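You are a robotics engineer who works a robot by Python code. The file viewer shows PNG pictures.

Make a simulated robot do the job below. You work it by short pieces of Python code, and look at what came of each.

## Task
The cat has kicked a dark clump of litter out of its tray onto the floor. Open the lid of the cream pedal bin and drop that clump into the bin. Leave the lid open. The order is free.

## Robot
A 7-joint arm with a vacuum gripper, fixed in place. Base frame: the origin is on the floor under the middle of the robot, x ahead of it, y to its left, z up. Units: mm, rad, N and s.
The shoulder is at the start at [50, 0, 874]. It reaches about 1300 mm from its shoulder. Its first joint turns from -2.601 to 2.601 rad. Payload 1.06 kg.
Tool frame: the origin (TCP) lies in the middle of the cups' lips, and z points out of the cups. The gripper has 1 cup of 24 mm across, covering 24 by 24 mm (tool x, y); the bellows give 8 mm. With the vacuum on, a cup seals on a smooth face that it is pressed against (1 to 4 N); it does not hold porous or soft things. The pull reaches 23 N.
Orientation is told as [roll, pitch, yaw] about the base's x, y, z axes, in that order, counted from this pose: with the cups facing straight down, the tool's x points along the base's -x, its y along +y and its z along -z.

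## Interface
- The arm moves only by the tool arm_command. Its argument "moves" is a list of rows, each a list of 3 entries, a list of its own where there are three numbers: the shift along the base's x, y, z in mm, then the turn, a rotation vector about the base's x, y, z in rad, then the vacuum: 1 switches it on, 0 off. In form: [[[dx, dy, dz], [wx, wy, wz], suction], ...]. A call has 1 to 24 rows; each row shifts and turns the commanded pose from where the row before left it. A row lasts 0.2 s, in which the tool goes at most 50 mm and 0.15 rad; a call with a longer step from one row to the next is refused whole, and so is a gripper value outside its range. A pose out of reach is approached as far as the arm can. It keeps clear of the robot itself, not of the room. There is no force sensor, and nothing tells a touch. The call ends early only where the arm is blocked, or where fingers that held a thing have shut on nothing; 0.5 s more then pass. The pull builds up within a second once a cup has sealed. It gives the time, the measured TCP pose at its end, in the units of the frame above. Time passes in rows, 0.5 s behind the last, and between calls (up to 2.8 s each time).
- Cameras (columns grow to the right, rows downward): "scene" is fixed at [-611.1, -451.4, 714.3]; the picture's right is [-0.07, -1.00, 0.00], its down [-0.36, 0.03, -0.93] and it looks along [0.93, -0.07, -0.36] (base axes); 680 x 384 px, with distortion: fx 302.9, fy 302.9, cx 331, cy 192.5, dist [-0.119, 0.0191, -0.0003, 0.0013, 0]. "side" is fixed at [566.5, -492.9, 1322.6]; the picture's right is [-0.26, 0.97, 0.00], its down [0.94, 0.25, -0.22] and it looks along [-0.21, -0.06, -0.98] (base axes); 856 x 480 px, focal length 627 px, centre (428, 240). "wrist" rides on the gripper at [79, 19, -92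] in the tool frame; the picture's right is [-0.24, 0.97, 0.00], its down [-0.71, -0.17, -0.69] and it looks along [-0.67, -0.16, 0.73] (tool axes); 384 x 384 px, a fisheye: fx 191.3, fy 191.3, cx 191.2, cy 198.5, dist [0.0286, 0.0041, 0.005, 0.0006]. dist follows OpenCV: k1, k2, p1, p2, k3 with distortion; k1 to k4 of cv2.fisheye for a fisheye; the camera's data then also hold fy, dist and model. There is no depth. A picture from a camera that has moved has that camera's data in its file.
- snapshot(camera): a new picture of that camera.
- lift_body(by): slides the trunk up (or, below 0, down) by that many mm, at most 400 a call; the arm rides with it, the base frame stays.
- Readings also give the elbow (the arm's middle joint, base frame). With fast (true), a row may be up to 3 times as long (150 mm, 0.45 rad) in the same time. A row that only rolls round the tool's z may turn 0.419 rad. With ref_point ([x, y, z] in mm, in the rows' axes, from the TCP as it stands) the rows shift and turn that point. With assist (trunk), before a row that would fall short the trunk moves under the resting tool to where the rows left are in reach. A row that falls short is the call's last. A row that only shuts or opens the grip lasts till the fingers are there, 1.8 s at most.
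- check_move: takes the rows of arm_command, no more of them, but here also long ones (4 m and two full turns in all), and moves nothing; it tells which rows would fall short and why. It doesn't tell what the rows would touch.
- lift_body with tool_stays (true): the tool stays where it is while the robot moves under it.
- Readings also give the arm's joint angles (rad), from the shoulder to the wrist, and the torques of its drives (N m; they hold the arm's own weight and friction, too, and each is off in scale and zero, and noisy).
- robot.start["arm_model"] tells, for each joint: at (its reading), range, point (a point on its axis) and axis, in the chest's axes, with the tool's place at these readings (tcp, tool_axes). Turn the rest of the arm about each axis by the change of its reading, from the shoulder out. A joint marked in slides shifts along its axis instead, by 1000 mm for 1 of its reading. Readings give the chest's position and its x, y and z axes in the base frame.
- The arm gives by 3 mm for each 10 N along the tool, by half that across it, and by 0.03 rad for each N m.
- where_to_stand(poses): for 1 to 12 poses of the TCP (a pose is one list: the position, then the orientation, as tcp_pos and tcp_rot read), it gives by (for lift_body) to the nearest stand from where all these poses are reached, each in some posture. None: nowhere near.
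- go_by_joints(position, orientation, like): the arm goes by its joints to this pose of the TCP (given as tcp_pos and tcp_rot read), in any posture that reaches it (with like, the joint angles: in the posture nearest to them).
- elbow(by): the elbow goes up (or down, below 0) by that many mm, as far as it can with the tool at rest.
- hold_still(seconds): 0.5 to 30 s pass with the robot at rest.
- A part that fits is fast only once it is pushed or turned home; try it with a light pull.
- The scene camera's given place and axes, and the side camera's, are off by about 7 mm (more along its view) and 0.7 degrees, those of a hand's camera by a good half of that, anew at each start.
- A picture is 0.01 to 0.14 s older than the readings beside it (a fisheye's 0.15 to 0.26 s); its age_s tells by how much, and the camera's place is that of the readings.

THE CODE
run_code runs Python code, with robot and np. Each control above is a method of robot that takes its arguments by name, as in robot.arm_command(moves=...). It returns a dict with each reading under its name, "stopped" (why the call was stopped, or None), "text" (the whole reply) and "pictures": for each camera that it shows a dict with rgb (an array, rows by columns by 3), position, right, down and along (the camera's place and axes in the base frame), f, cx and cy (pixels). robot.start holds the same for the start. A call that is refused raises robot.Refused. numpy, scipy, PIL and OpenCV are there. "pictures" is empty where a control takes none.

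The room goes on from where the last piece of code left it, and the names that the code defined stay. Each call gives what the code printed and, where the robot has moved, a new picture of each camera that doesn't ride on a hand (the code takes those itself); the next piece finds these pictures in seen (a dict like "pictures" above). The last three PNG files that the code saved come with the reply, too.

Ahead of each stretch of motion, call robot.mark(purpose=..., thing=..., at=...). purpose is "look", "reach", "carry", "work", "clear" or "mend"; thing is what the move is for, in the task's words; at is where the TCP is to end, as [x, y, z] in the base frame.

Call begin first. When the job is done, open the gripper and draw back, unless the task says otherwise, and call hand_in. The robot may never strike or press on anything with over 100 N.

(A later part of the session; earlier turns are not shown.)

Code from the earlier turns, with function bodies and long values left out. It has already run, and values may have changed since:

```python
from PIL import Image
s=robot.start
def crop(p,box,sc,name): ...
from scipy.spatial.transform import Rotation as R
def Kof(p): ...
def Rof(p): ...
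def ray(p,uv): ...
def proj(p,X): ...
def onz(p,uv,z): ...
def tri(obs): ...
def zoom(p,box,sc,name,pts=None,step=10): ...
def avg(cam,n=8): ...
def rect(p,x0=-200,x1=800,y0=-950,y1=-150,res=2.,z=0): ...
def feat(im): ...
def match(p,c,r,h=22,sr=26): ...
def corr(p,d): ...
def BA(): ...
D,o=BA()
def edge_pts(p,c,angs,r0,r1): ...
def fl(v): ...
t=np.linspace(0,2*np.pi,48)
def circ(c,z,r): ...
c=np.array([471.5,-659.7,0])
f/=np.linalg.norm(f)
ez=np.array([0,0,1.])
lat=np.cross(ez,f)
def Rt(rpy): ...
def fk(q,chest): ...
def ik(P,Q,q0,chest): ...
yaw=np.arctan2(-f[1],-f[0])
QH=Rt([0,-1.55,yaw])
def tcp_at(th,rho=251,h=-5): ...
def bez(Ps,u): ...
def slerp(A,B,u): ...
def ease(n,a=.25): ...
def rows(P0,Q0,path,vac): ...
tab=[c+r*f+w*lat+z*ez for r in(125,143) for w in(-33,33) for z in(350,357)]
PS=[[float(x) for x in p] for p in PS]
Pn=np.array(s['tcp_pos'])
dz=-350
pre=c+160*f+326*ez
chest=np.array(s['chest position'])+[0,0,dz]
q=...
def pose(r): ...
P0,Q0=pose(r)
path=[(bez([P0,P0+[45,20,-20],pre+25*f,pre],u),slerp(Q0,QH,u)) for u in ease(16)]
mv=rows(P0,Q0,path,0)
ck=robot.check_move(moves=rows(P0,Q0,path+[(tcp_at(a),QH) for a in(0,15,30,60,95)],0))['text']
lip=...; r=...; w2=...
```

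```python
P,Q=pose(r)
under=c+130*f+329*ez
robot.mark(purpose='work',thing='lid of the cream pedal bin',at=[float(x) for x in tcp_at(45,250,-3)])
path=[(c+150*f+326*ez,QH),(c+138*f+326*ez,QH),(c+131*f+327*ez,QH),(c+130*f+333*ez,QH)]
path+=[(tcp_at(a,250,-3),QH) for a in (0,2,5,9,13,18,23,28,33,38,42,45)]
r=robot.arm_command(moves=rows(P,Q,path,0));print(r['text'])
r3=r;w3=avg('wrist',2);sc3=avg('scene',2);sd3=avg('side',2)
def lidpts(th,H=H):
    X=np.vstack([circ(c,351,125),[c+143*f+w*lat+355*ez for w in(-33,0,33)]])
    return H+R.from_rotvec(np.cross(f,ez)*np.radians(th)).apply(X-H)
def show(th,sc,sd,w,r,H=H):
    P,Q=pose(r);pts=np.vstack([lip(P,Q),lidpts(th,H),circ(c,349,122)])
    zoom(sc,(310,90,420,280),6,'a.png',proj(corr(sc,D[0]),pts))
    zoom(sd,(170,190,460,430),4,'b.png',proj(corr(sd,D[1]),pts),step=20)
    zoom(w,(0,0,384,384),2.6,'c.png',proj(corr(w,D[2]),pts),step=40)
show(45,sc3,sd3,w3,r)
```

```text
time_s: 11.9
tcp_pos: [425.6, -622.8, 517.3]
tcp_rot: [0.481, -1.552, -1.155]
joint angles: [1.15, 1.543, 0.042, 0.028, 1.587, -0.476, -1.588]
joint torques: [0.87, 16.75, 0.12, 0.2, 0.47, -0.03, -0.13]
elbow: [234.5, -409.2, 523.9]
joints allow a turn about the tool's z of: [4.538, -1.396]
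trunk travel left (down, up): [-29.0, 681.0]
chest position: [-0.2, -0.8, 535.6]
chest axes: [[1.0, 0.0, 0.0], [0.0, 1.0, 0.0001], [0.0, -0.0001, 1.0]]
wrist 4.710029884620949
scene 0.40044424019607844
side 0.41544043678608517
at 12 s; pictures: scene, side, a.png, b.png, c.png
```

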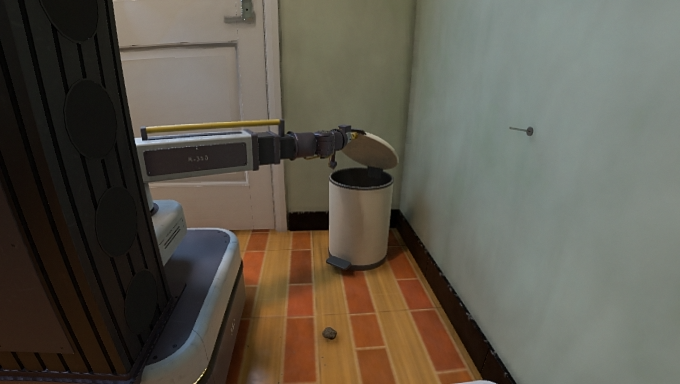

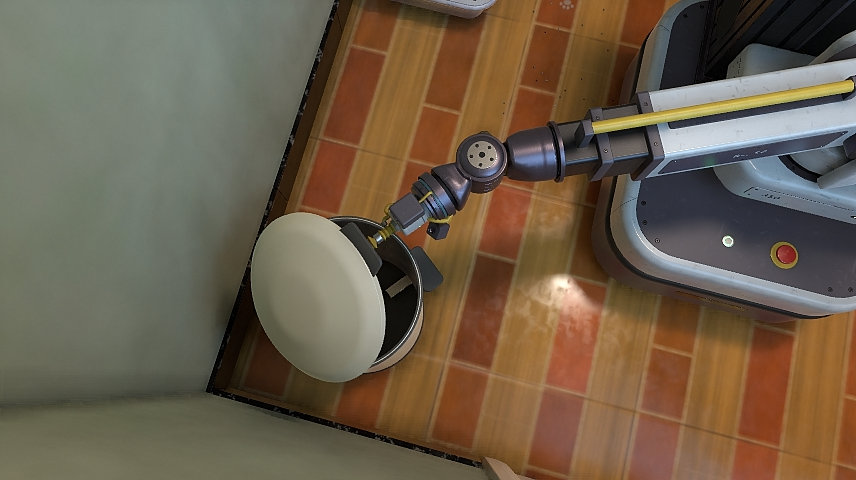

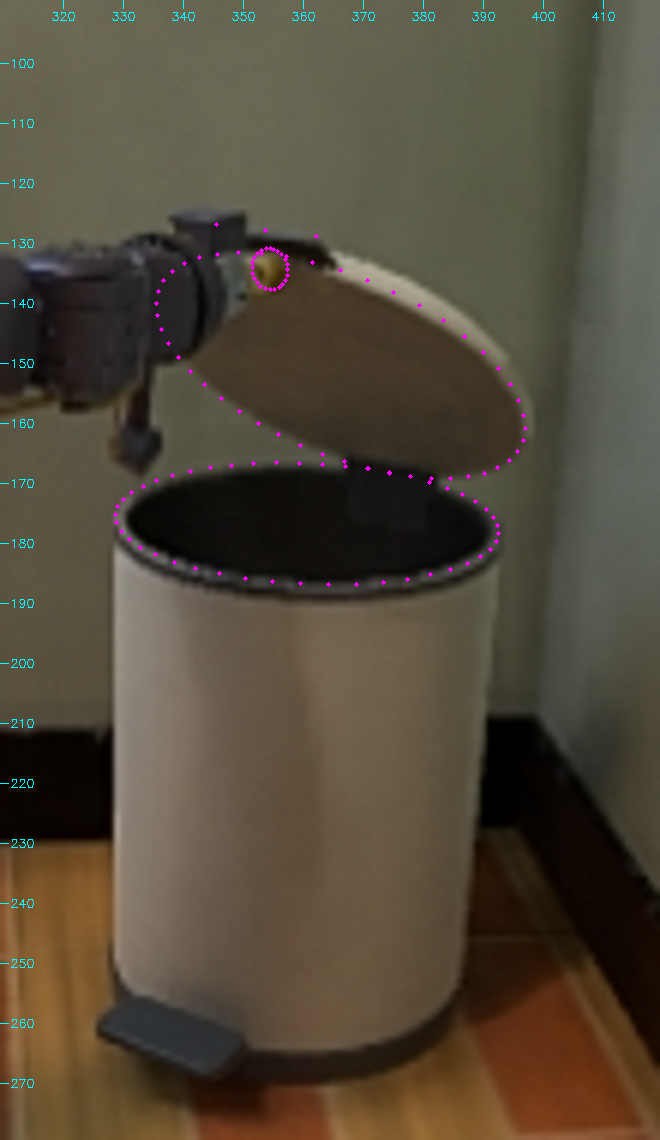

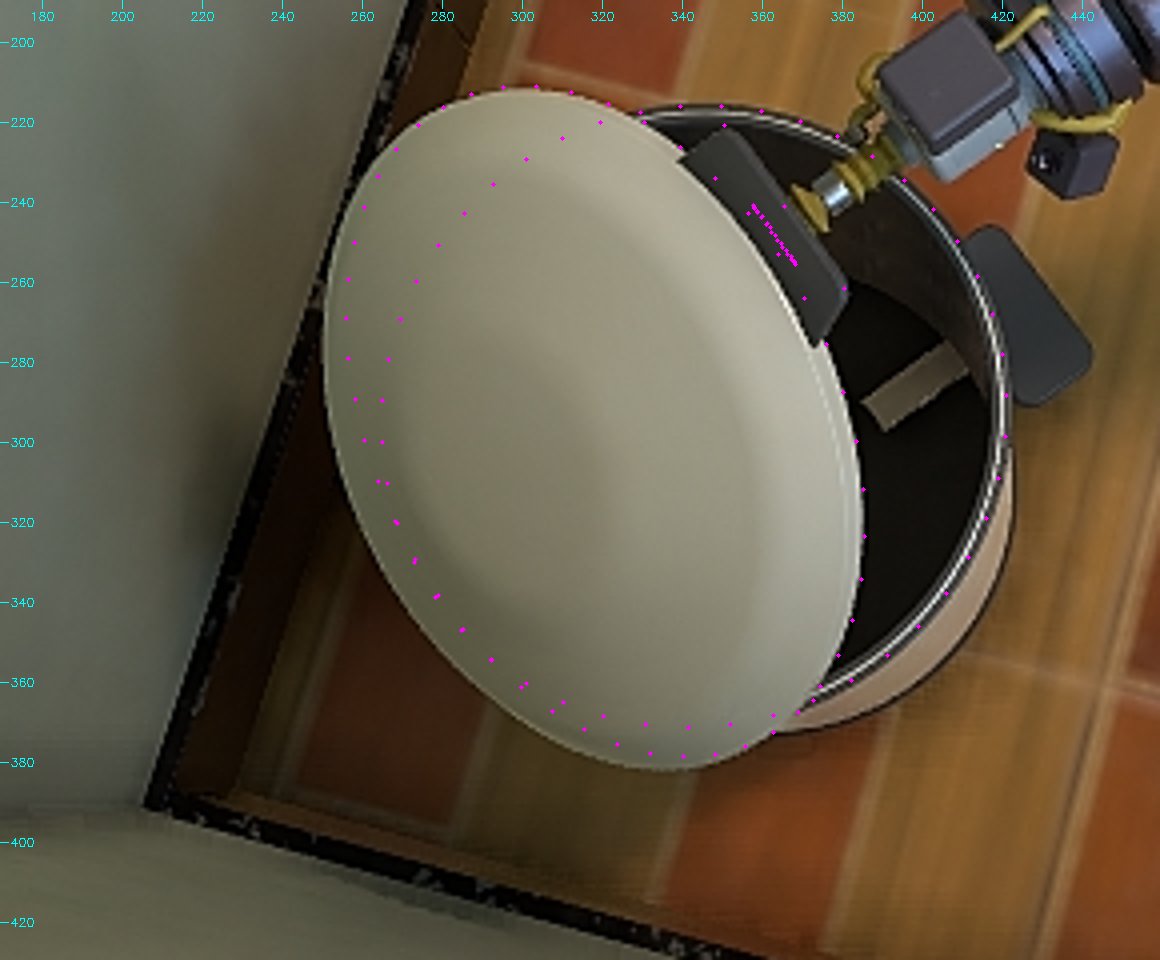

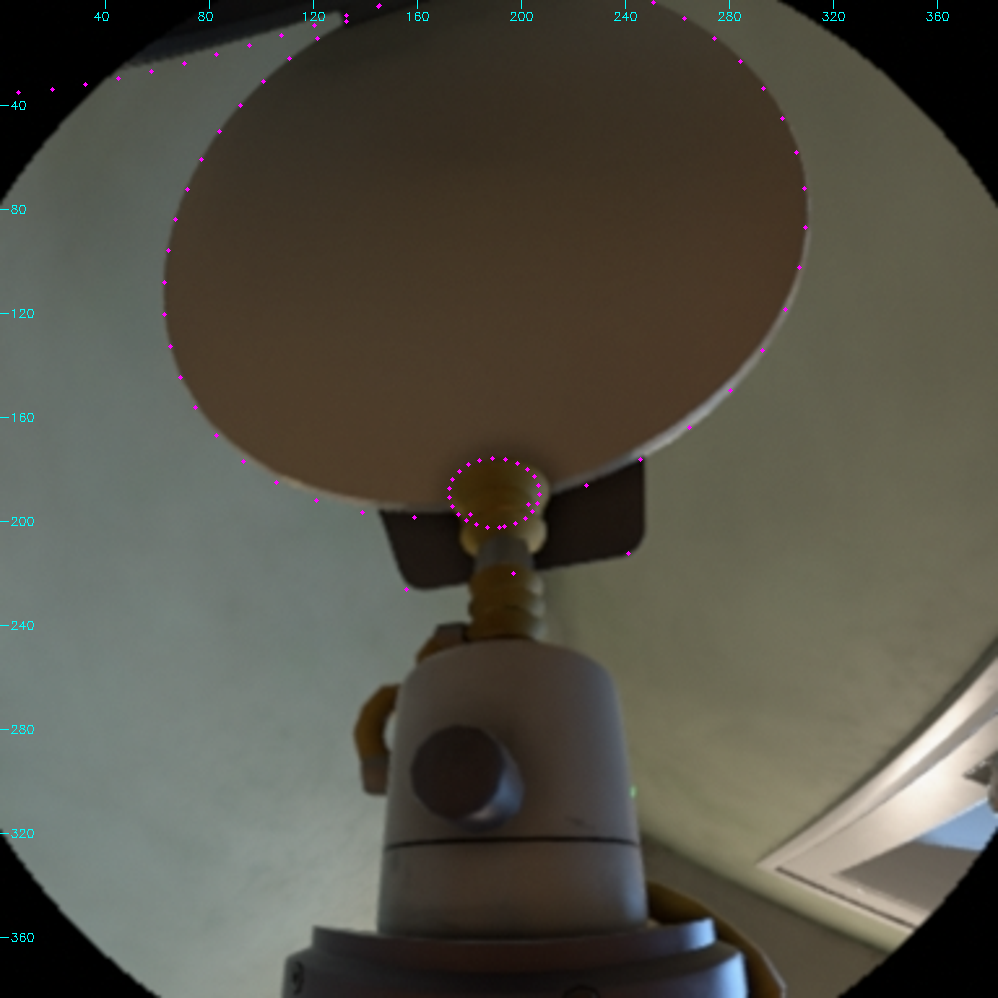

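```python
Pc=tcp_at(45,250,-3)
robot.mark(purpose='work',thing='lid of the cream pedal bin',at=[float(x) for x in tcp_at(82,247,-3)])
angs=(48,52,57,62,67,71,75,78,80,82)
path=[(tcp_at(a,250-3*(a-45)/37,-3),QH) for a in angs]
r=robot.arm_command(moves=rows(Pc,QH,path,0));print(r['text']);Pc=path[-1][0];print(Pc)
r4=r;w4=avg('wrist',2);sc4=avg('scene',2);sd4=avg('side',2)
show(82,sc4,sd4,w4,r)
```

```text
time_s: 14.3
tcp_pos: [536.4, -711.2, 585.3]
tcp_rot: [0.477, -1.55, -1.15]
joint angles: [1.054, 1.651, 0.106, 0.094, 1.332, -0.393, -1.311]
joint torques: [1.06, 19.98, 3.68, 1.88, 0.4, 0.25, 0.06]
elbow: [336.2, -505.0, 584.8]
joints allow a turn about the tool's z of: [4.363, -1.571]
trunk travel left (down, up): [-29.0, 681.0]
chest position: [-0.2, -0.8, 535.6]
chest axes: [[1.0, 0.0, 0.0], [0.0, 1.0, 0.0001], [0.0, -0.0001, 1.0]]
[ 536.219 -711.111  587.179]
wrist 2.208905255353009
scene 0.39927874795751633
side 0.4170645930685358
at 14 s; pictures: scene, side, a.png, b.png, c.png
```

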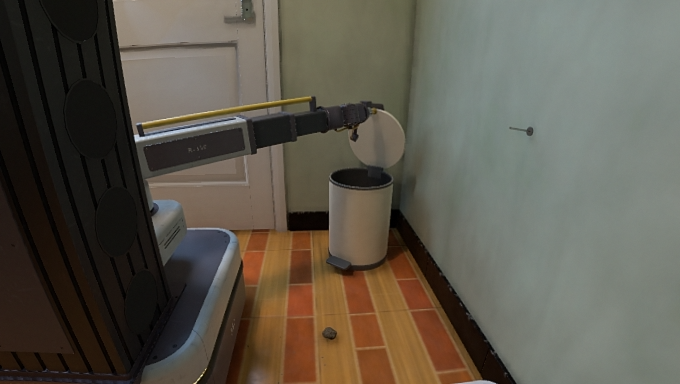

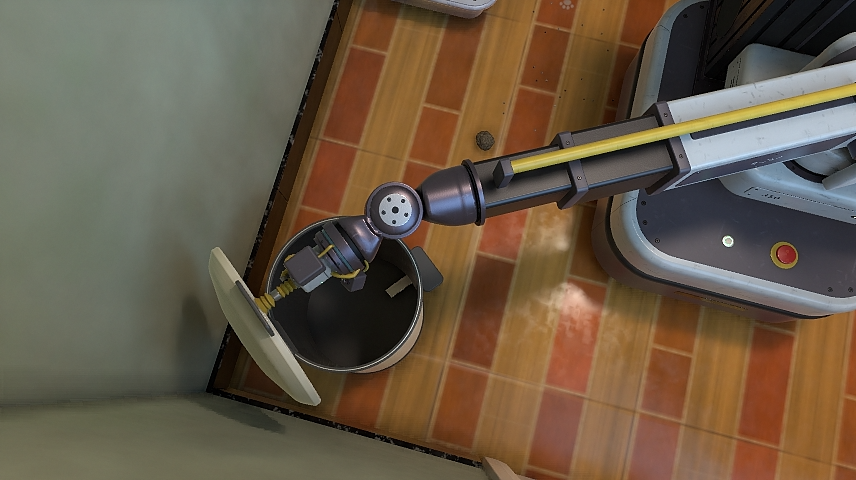

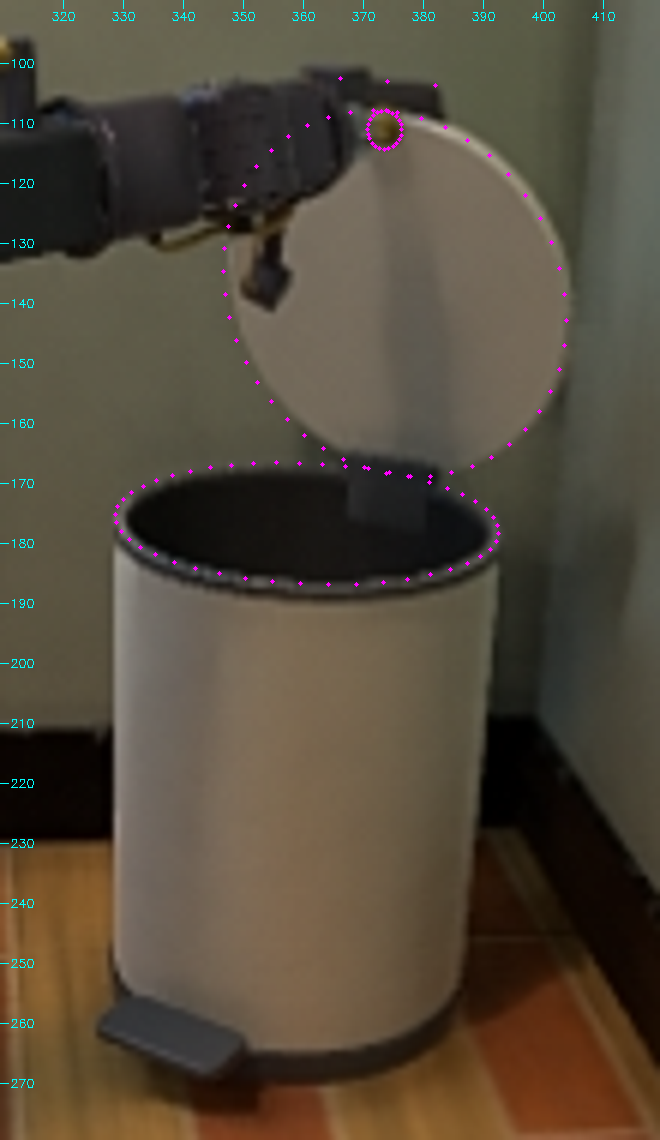

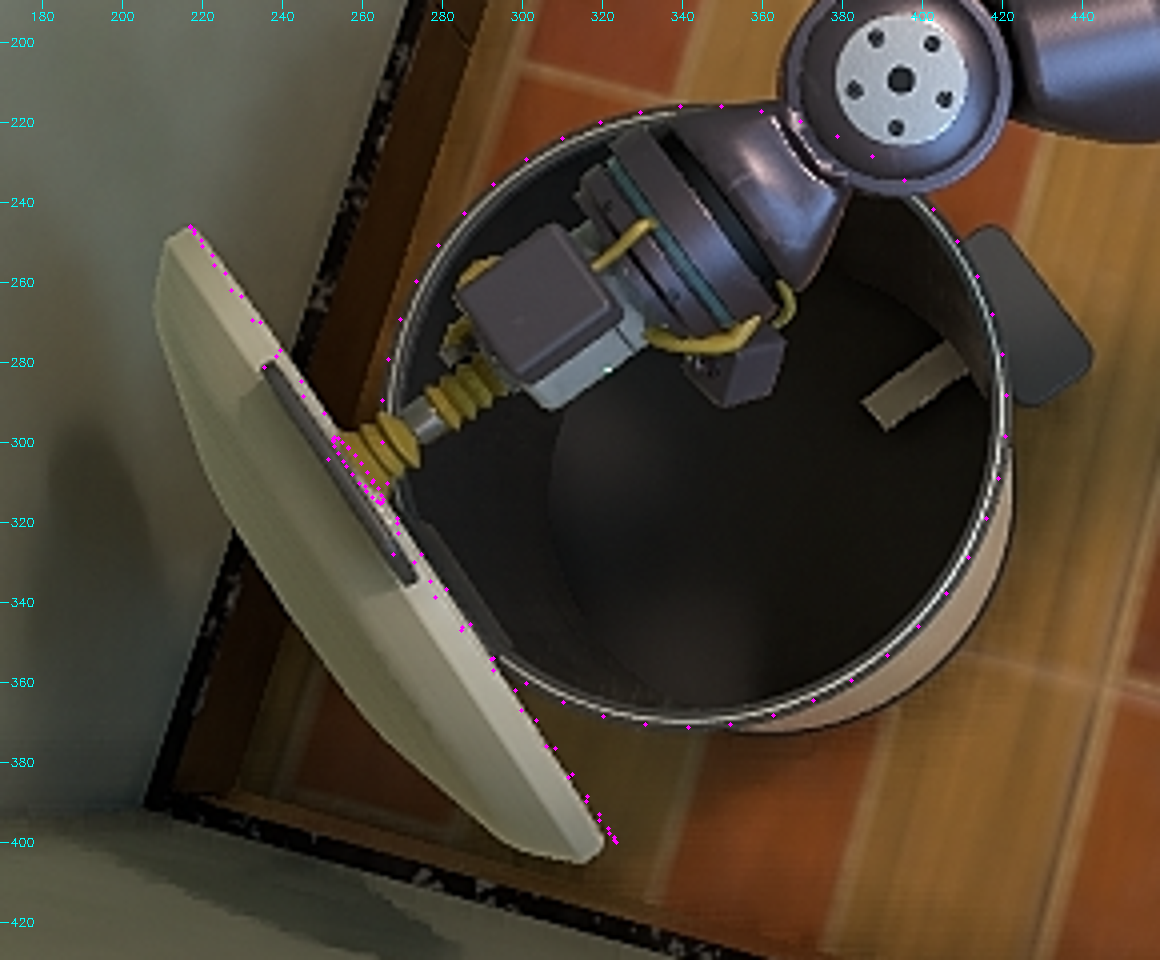

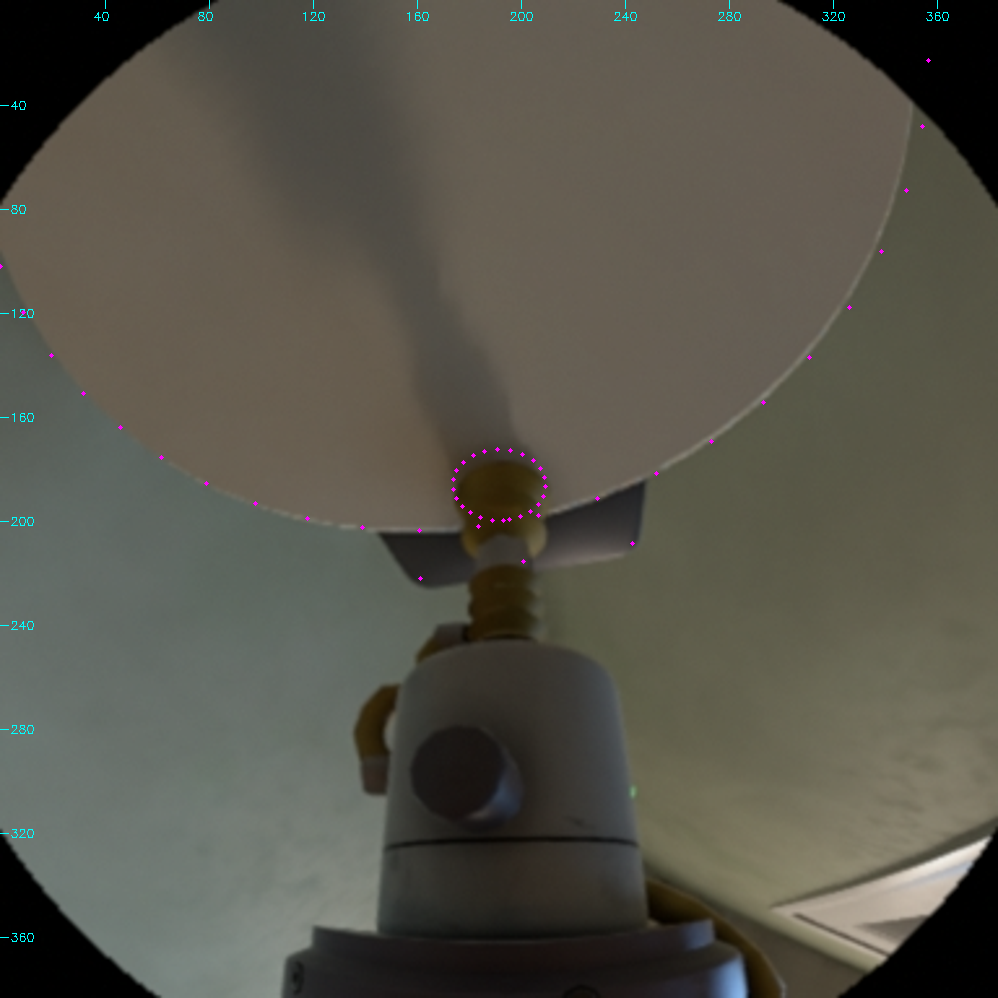

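```python
robot.mark(purpose='work',thing='lid of the cream pedal bin',at=[float(x) for x in tcp_at(91,247,-3)])
path=[(tcp_at(a,247,-3),QH) for a in (83.5,85,86.5,88,89.5,91)]
r=robot.arm_command(moves=rows(Pc,QH,path,0));print(r['text']);Pc=path[-1][0];print(Pc)
r5=r;w5=avg('wrist',2);sc5=avg('scene',2);sd5=avg('side',2)
show(91,sc5,sd5,w5,r)
```

```text
time_s: 16.0
tcp_pos: [566.1, -732.9, 589.6]
tcp_rot: [0.47, -1.552, -1.143]
joint angles: [1.033, 1.651, 0.126, 0.112, 1.318, -0.374, -1.297]
joint torques: [-0.18, 21.04, 3.8, 2.37, 0.29, 0.31, 0.02]
elbow: [365.4, -530.2, 588.2]
joints allow a turn about the tool's z of: [4.189, -1.745]
trunk travel left (down, up): [-29.0, 681.0]
chest position: [-0.2, -0.8, 535.6]
chest axes: [[1.0, 0.0, 0.0], [0.0, 1.0, 0.0001], [0.0, -0.0001, 1.0]]
[ 566.488 -735.157  590.015]
wrist 0.8656717936197916
scene 0.39949384701797386
side 0.41682283553997923
at 16 s; pictures: scene, side, a.png, b.png, c.png
```

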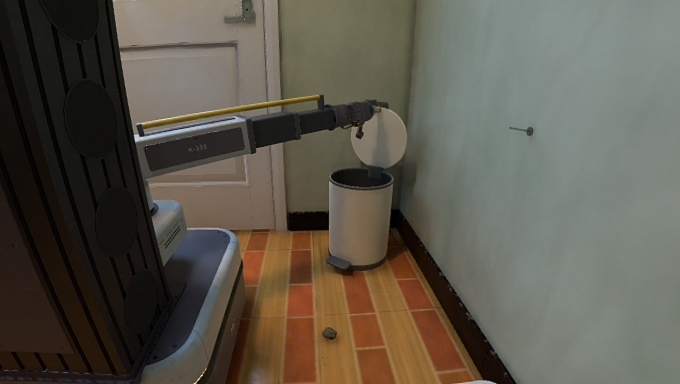

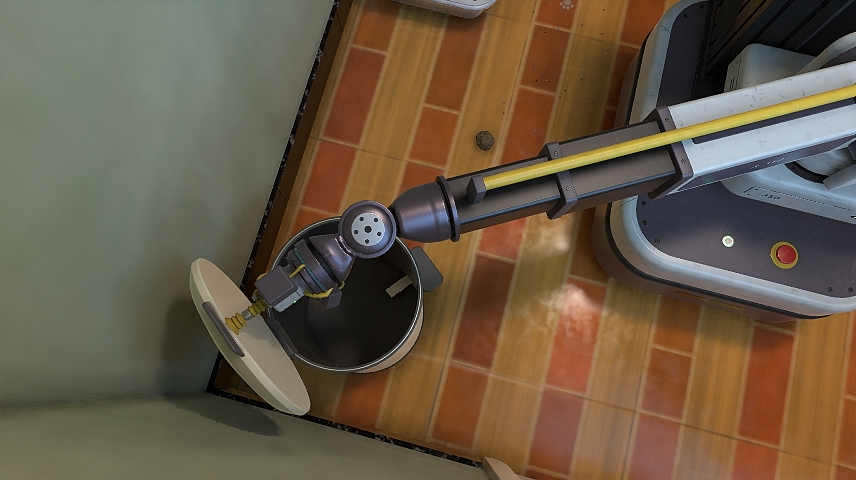

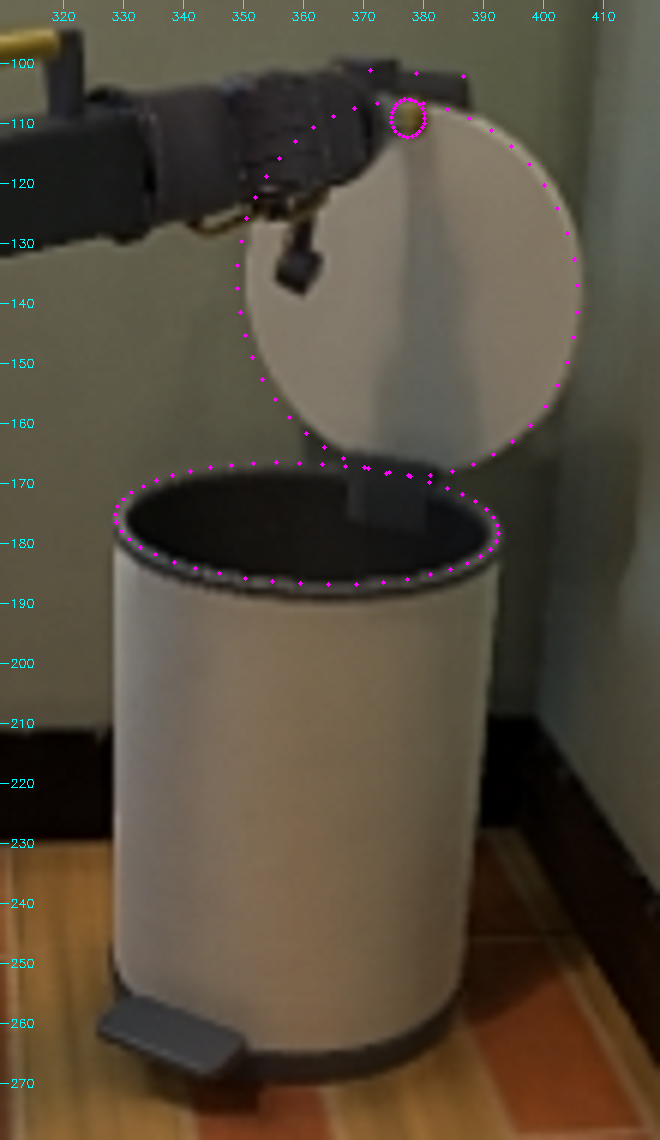

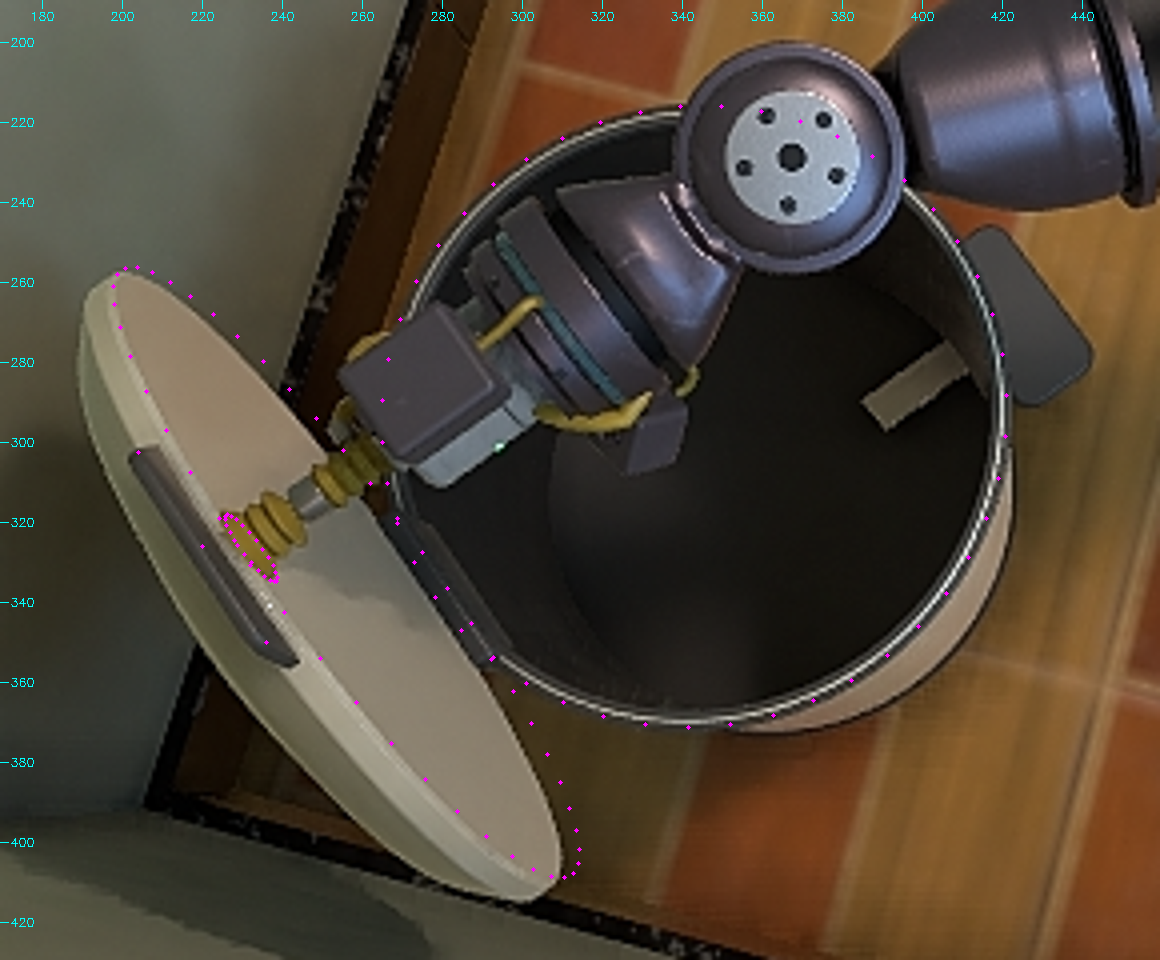

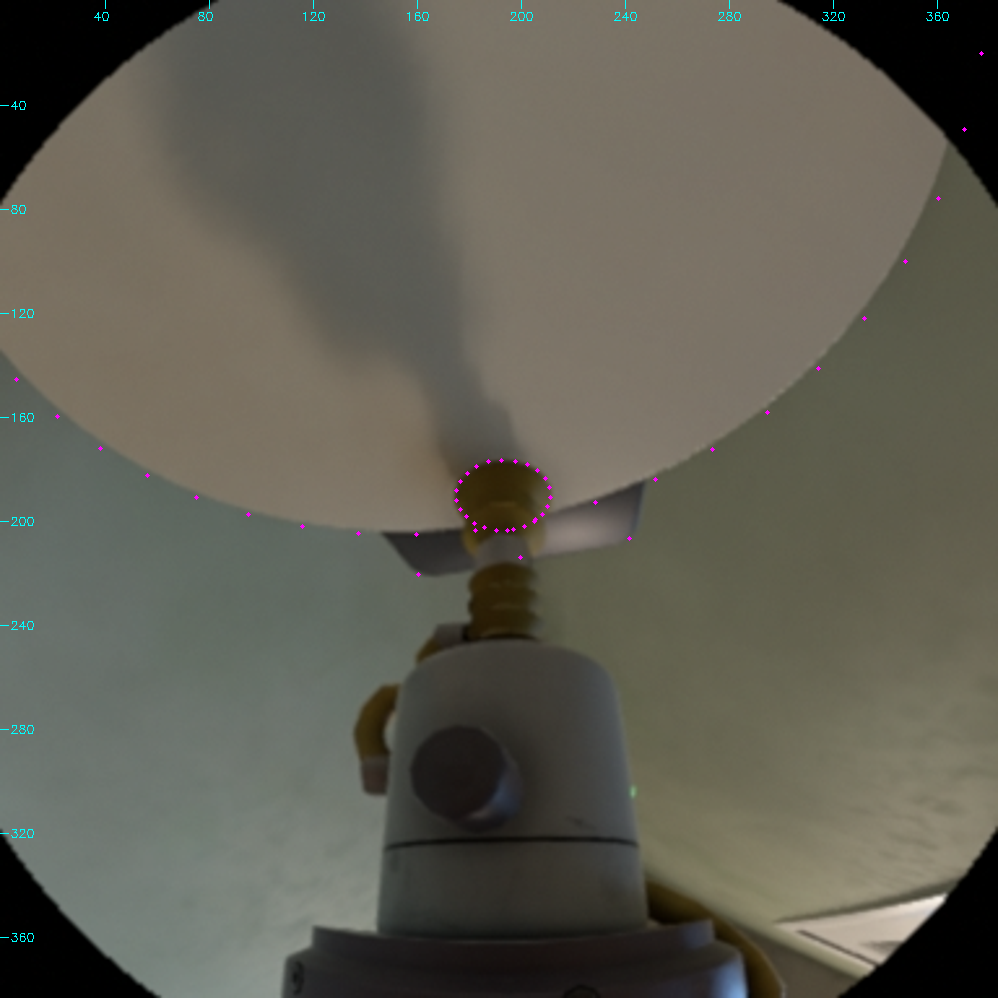

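```python
x=robot.snapshot(camera='side');print(x['text'],x.get('time_s'))
sd6=avg('side',2);w6=avg('wrist',2)
a=np.hstack([p['rgb'][245:425,175:325] for p in(sd5,seen['side'],sd6)])
Image.fromarray(a).resize((a.shape[1]*3,a.shape[0]*3),Image.BICUBIC).save('a.png')
print(np.abs(sd5['rgb'].astype(int)-sd6['rgb'])[245:425,175:325].max())
a=np.hstack([p['rgb'][160:250,150:240] for p in(w2,w3,w4,w5,w6)])
Image.fromarray(np.clip(a*1.6,0,255).astype(np.uint8)).resize((a.shape[1]*4,a.shape[0]*4),Image.BICUBIC).save('b.png')
```

```text
taken None
side 0.41667680750259606
wrist 1.4215754756221064
4
at 16 s; pictures: a.png, b.png
```

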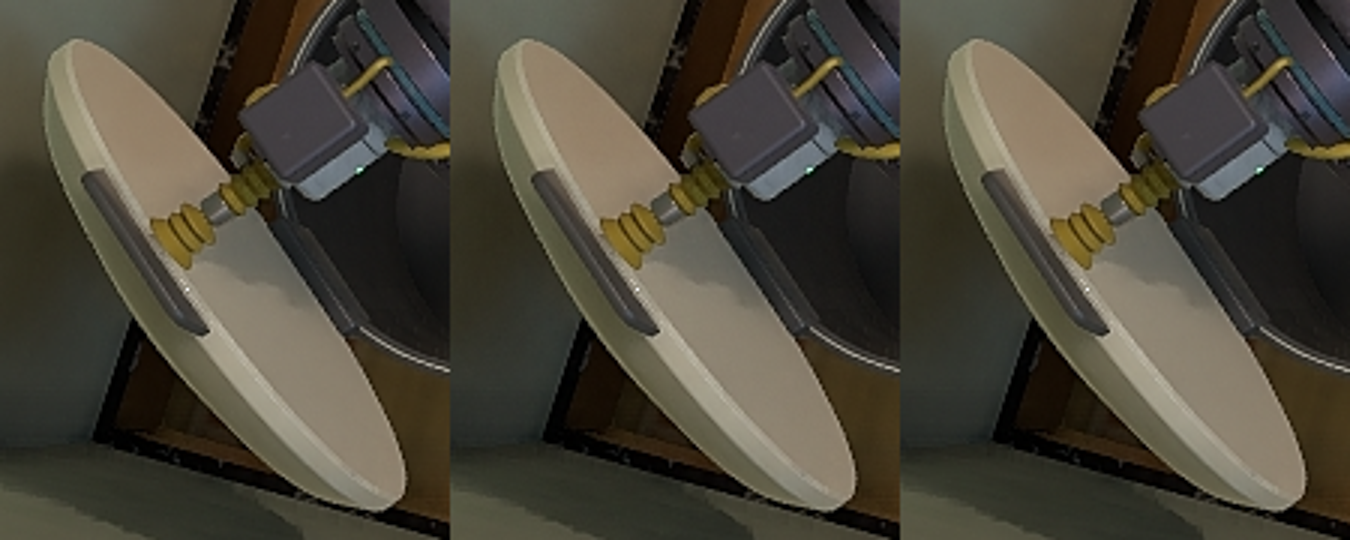

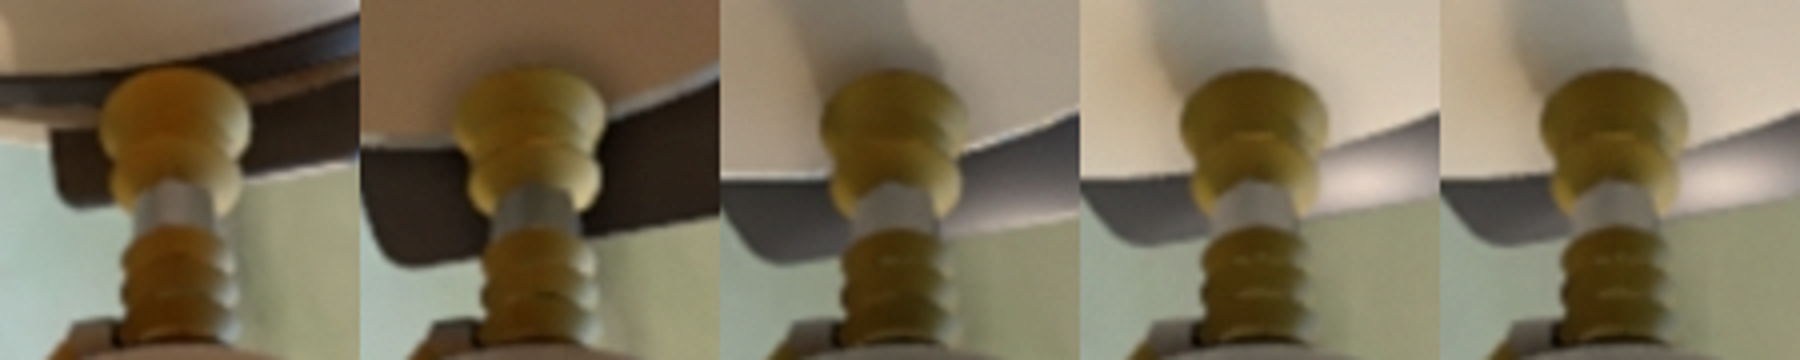

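```python
robot.mark(purpose='work',thing='lid of the cream pedal bin',at=[float(x) for x in tcp_at(96,247,-3)])
path=[(tcp_at(a,247,-3),QH) for a in (92.3,93.7,95,96)]
r=robot.arm_command(moves=rows(Pc,QH,path,0));print(r['text']);Pc=path[-1][0];print(Pc)
r6=r;w6=avg('wrist',2);sc6=avg('scene',2);sd6=avg('side',2)
show(96,sc6,sd6,w6,r)
```

```text
time_s: 17.1
tcp_pos: [583.1, -747.3, 588.5]
tcp_rot: [0.473, -1.552, -1.147]
joint angles: [1.023, 1.648, 0.134, 0.122, 1.318, -0.363, -1.299]
joint torques: [0.67, 21.92, 4.86, 4.23, 0.13, 0.41, 0.06]
elbow: [379.5, -540.5, 583.7]
joints allow a turn about the tool's z of: [4.189, -1.745]
trunk travel left (down, up): [-29.0, 681.0]
chest position: [-0.2, -0.8, 535.7]
chest axes: [[1.0, 0.0, 0.0001], [0.0, 1.0, 0.0], [-0.0001, 0.0, 1.0]]
[ 583.341 -748.545  588.96 ]
wrist 2.2650044759114585
scene 0.3983175040849673
side 0.4172536182502596
at 17 s; pictures: scene, side, a.png, b.png, c.png
```

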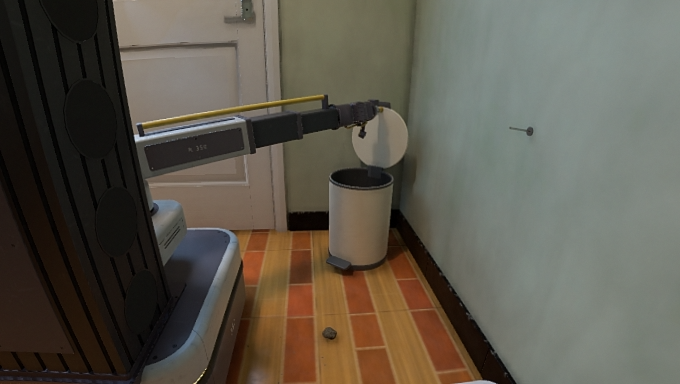

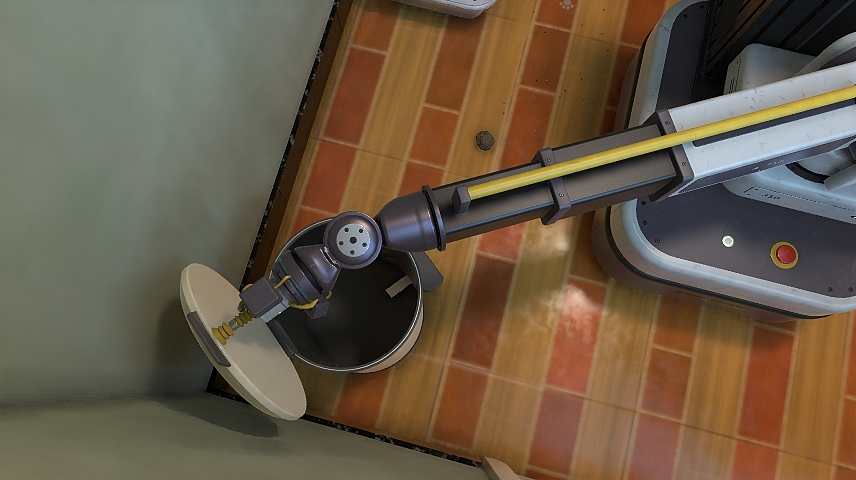

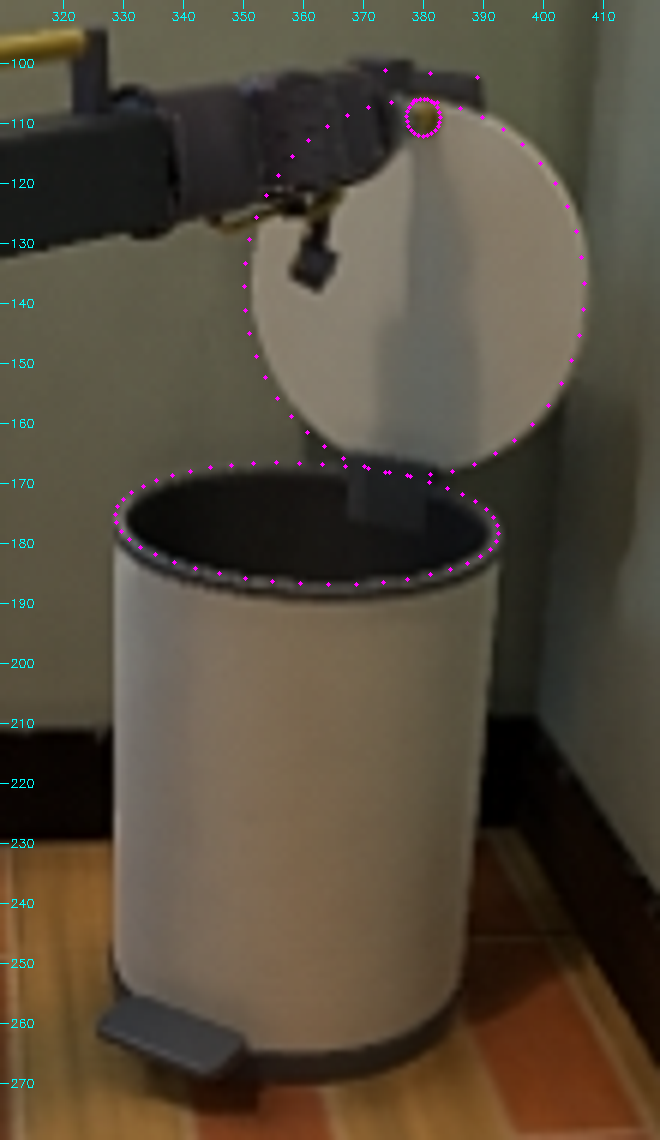

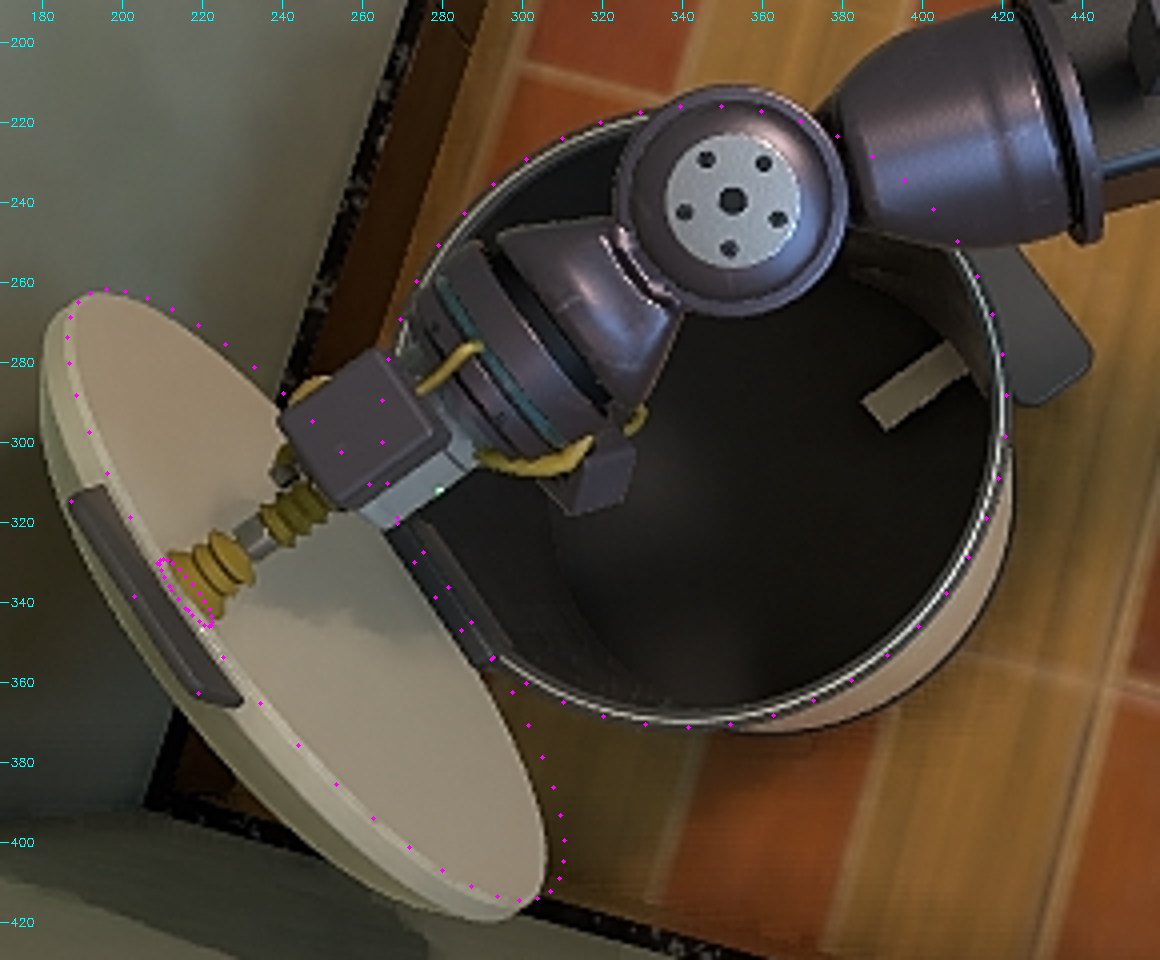

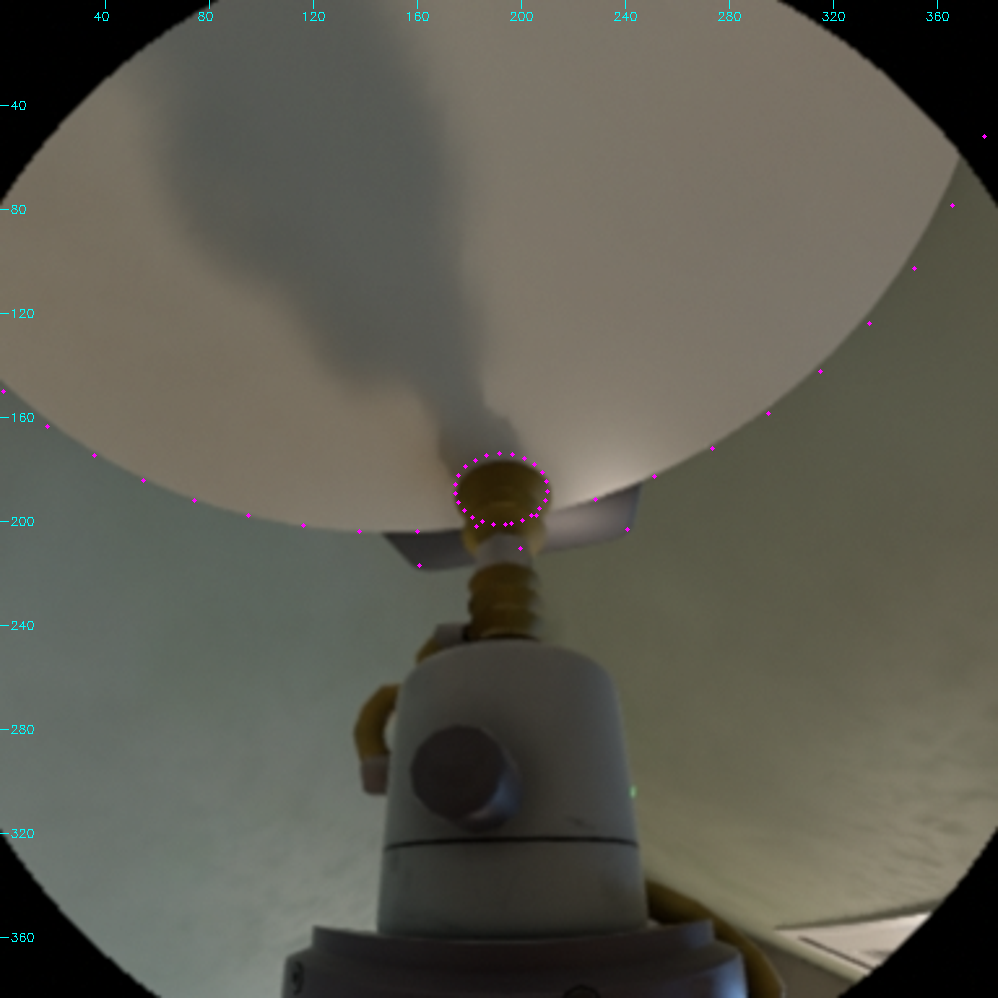

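```python
end=Pc+60*f-6*ez
robot.mark(purpose='clear',thing='lid of the cream pedal bin',at=[float(x) for x in end])
path=[(Pc+(end-Pc)*u,QH) for u in (.12,.4,.75,1)]
r=robot.arm_command(moves=rows(Pc,QH,path,0));print(r['text']);Pc=path[-1][0];print(Pc)
r7=r;w7=avg('wrist',2);sc7=avg('scene',2);sd7=avg('side',2)
show(96,sc7,sd7,w7,r)
```

```text
time_s: 18.3
tcp_pos: [535.5, -711.0, 580.7]
tcp_rot: [0.446, -1.551, -1.121]
joint angles: [1.054, 1.644, 0.106, 0.094, 1.346, -0.391, -1.326]
joint torques: [0.47, 20.03, 3.42, 2.22, 0.37, 0.18, -0.09]
elbow: [338.0, -504.8, 578.2]
joints allow a turn about the tool's z of: [4.363, -1.571]
trunk travel left (down, up): [-29.0, 681.0]
chest position: [-0.2, -0.9, 535.6]
chest axes: [[1.0, 0.0, 0.0], [0.0, 1.0, 0.0001], [0.0, -0.0001, 1.0]]
[ 536.361 -711.224  582.96 ]
wrist 1.1737015335648149
scene 0.3999444699754902
side 0.41569882528556595
at 18 s; pictures: scene, side, a.png, b.png, c.png
```

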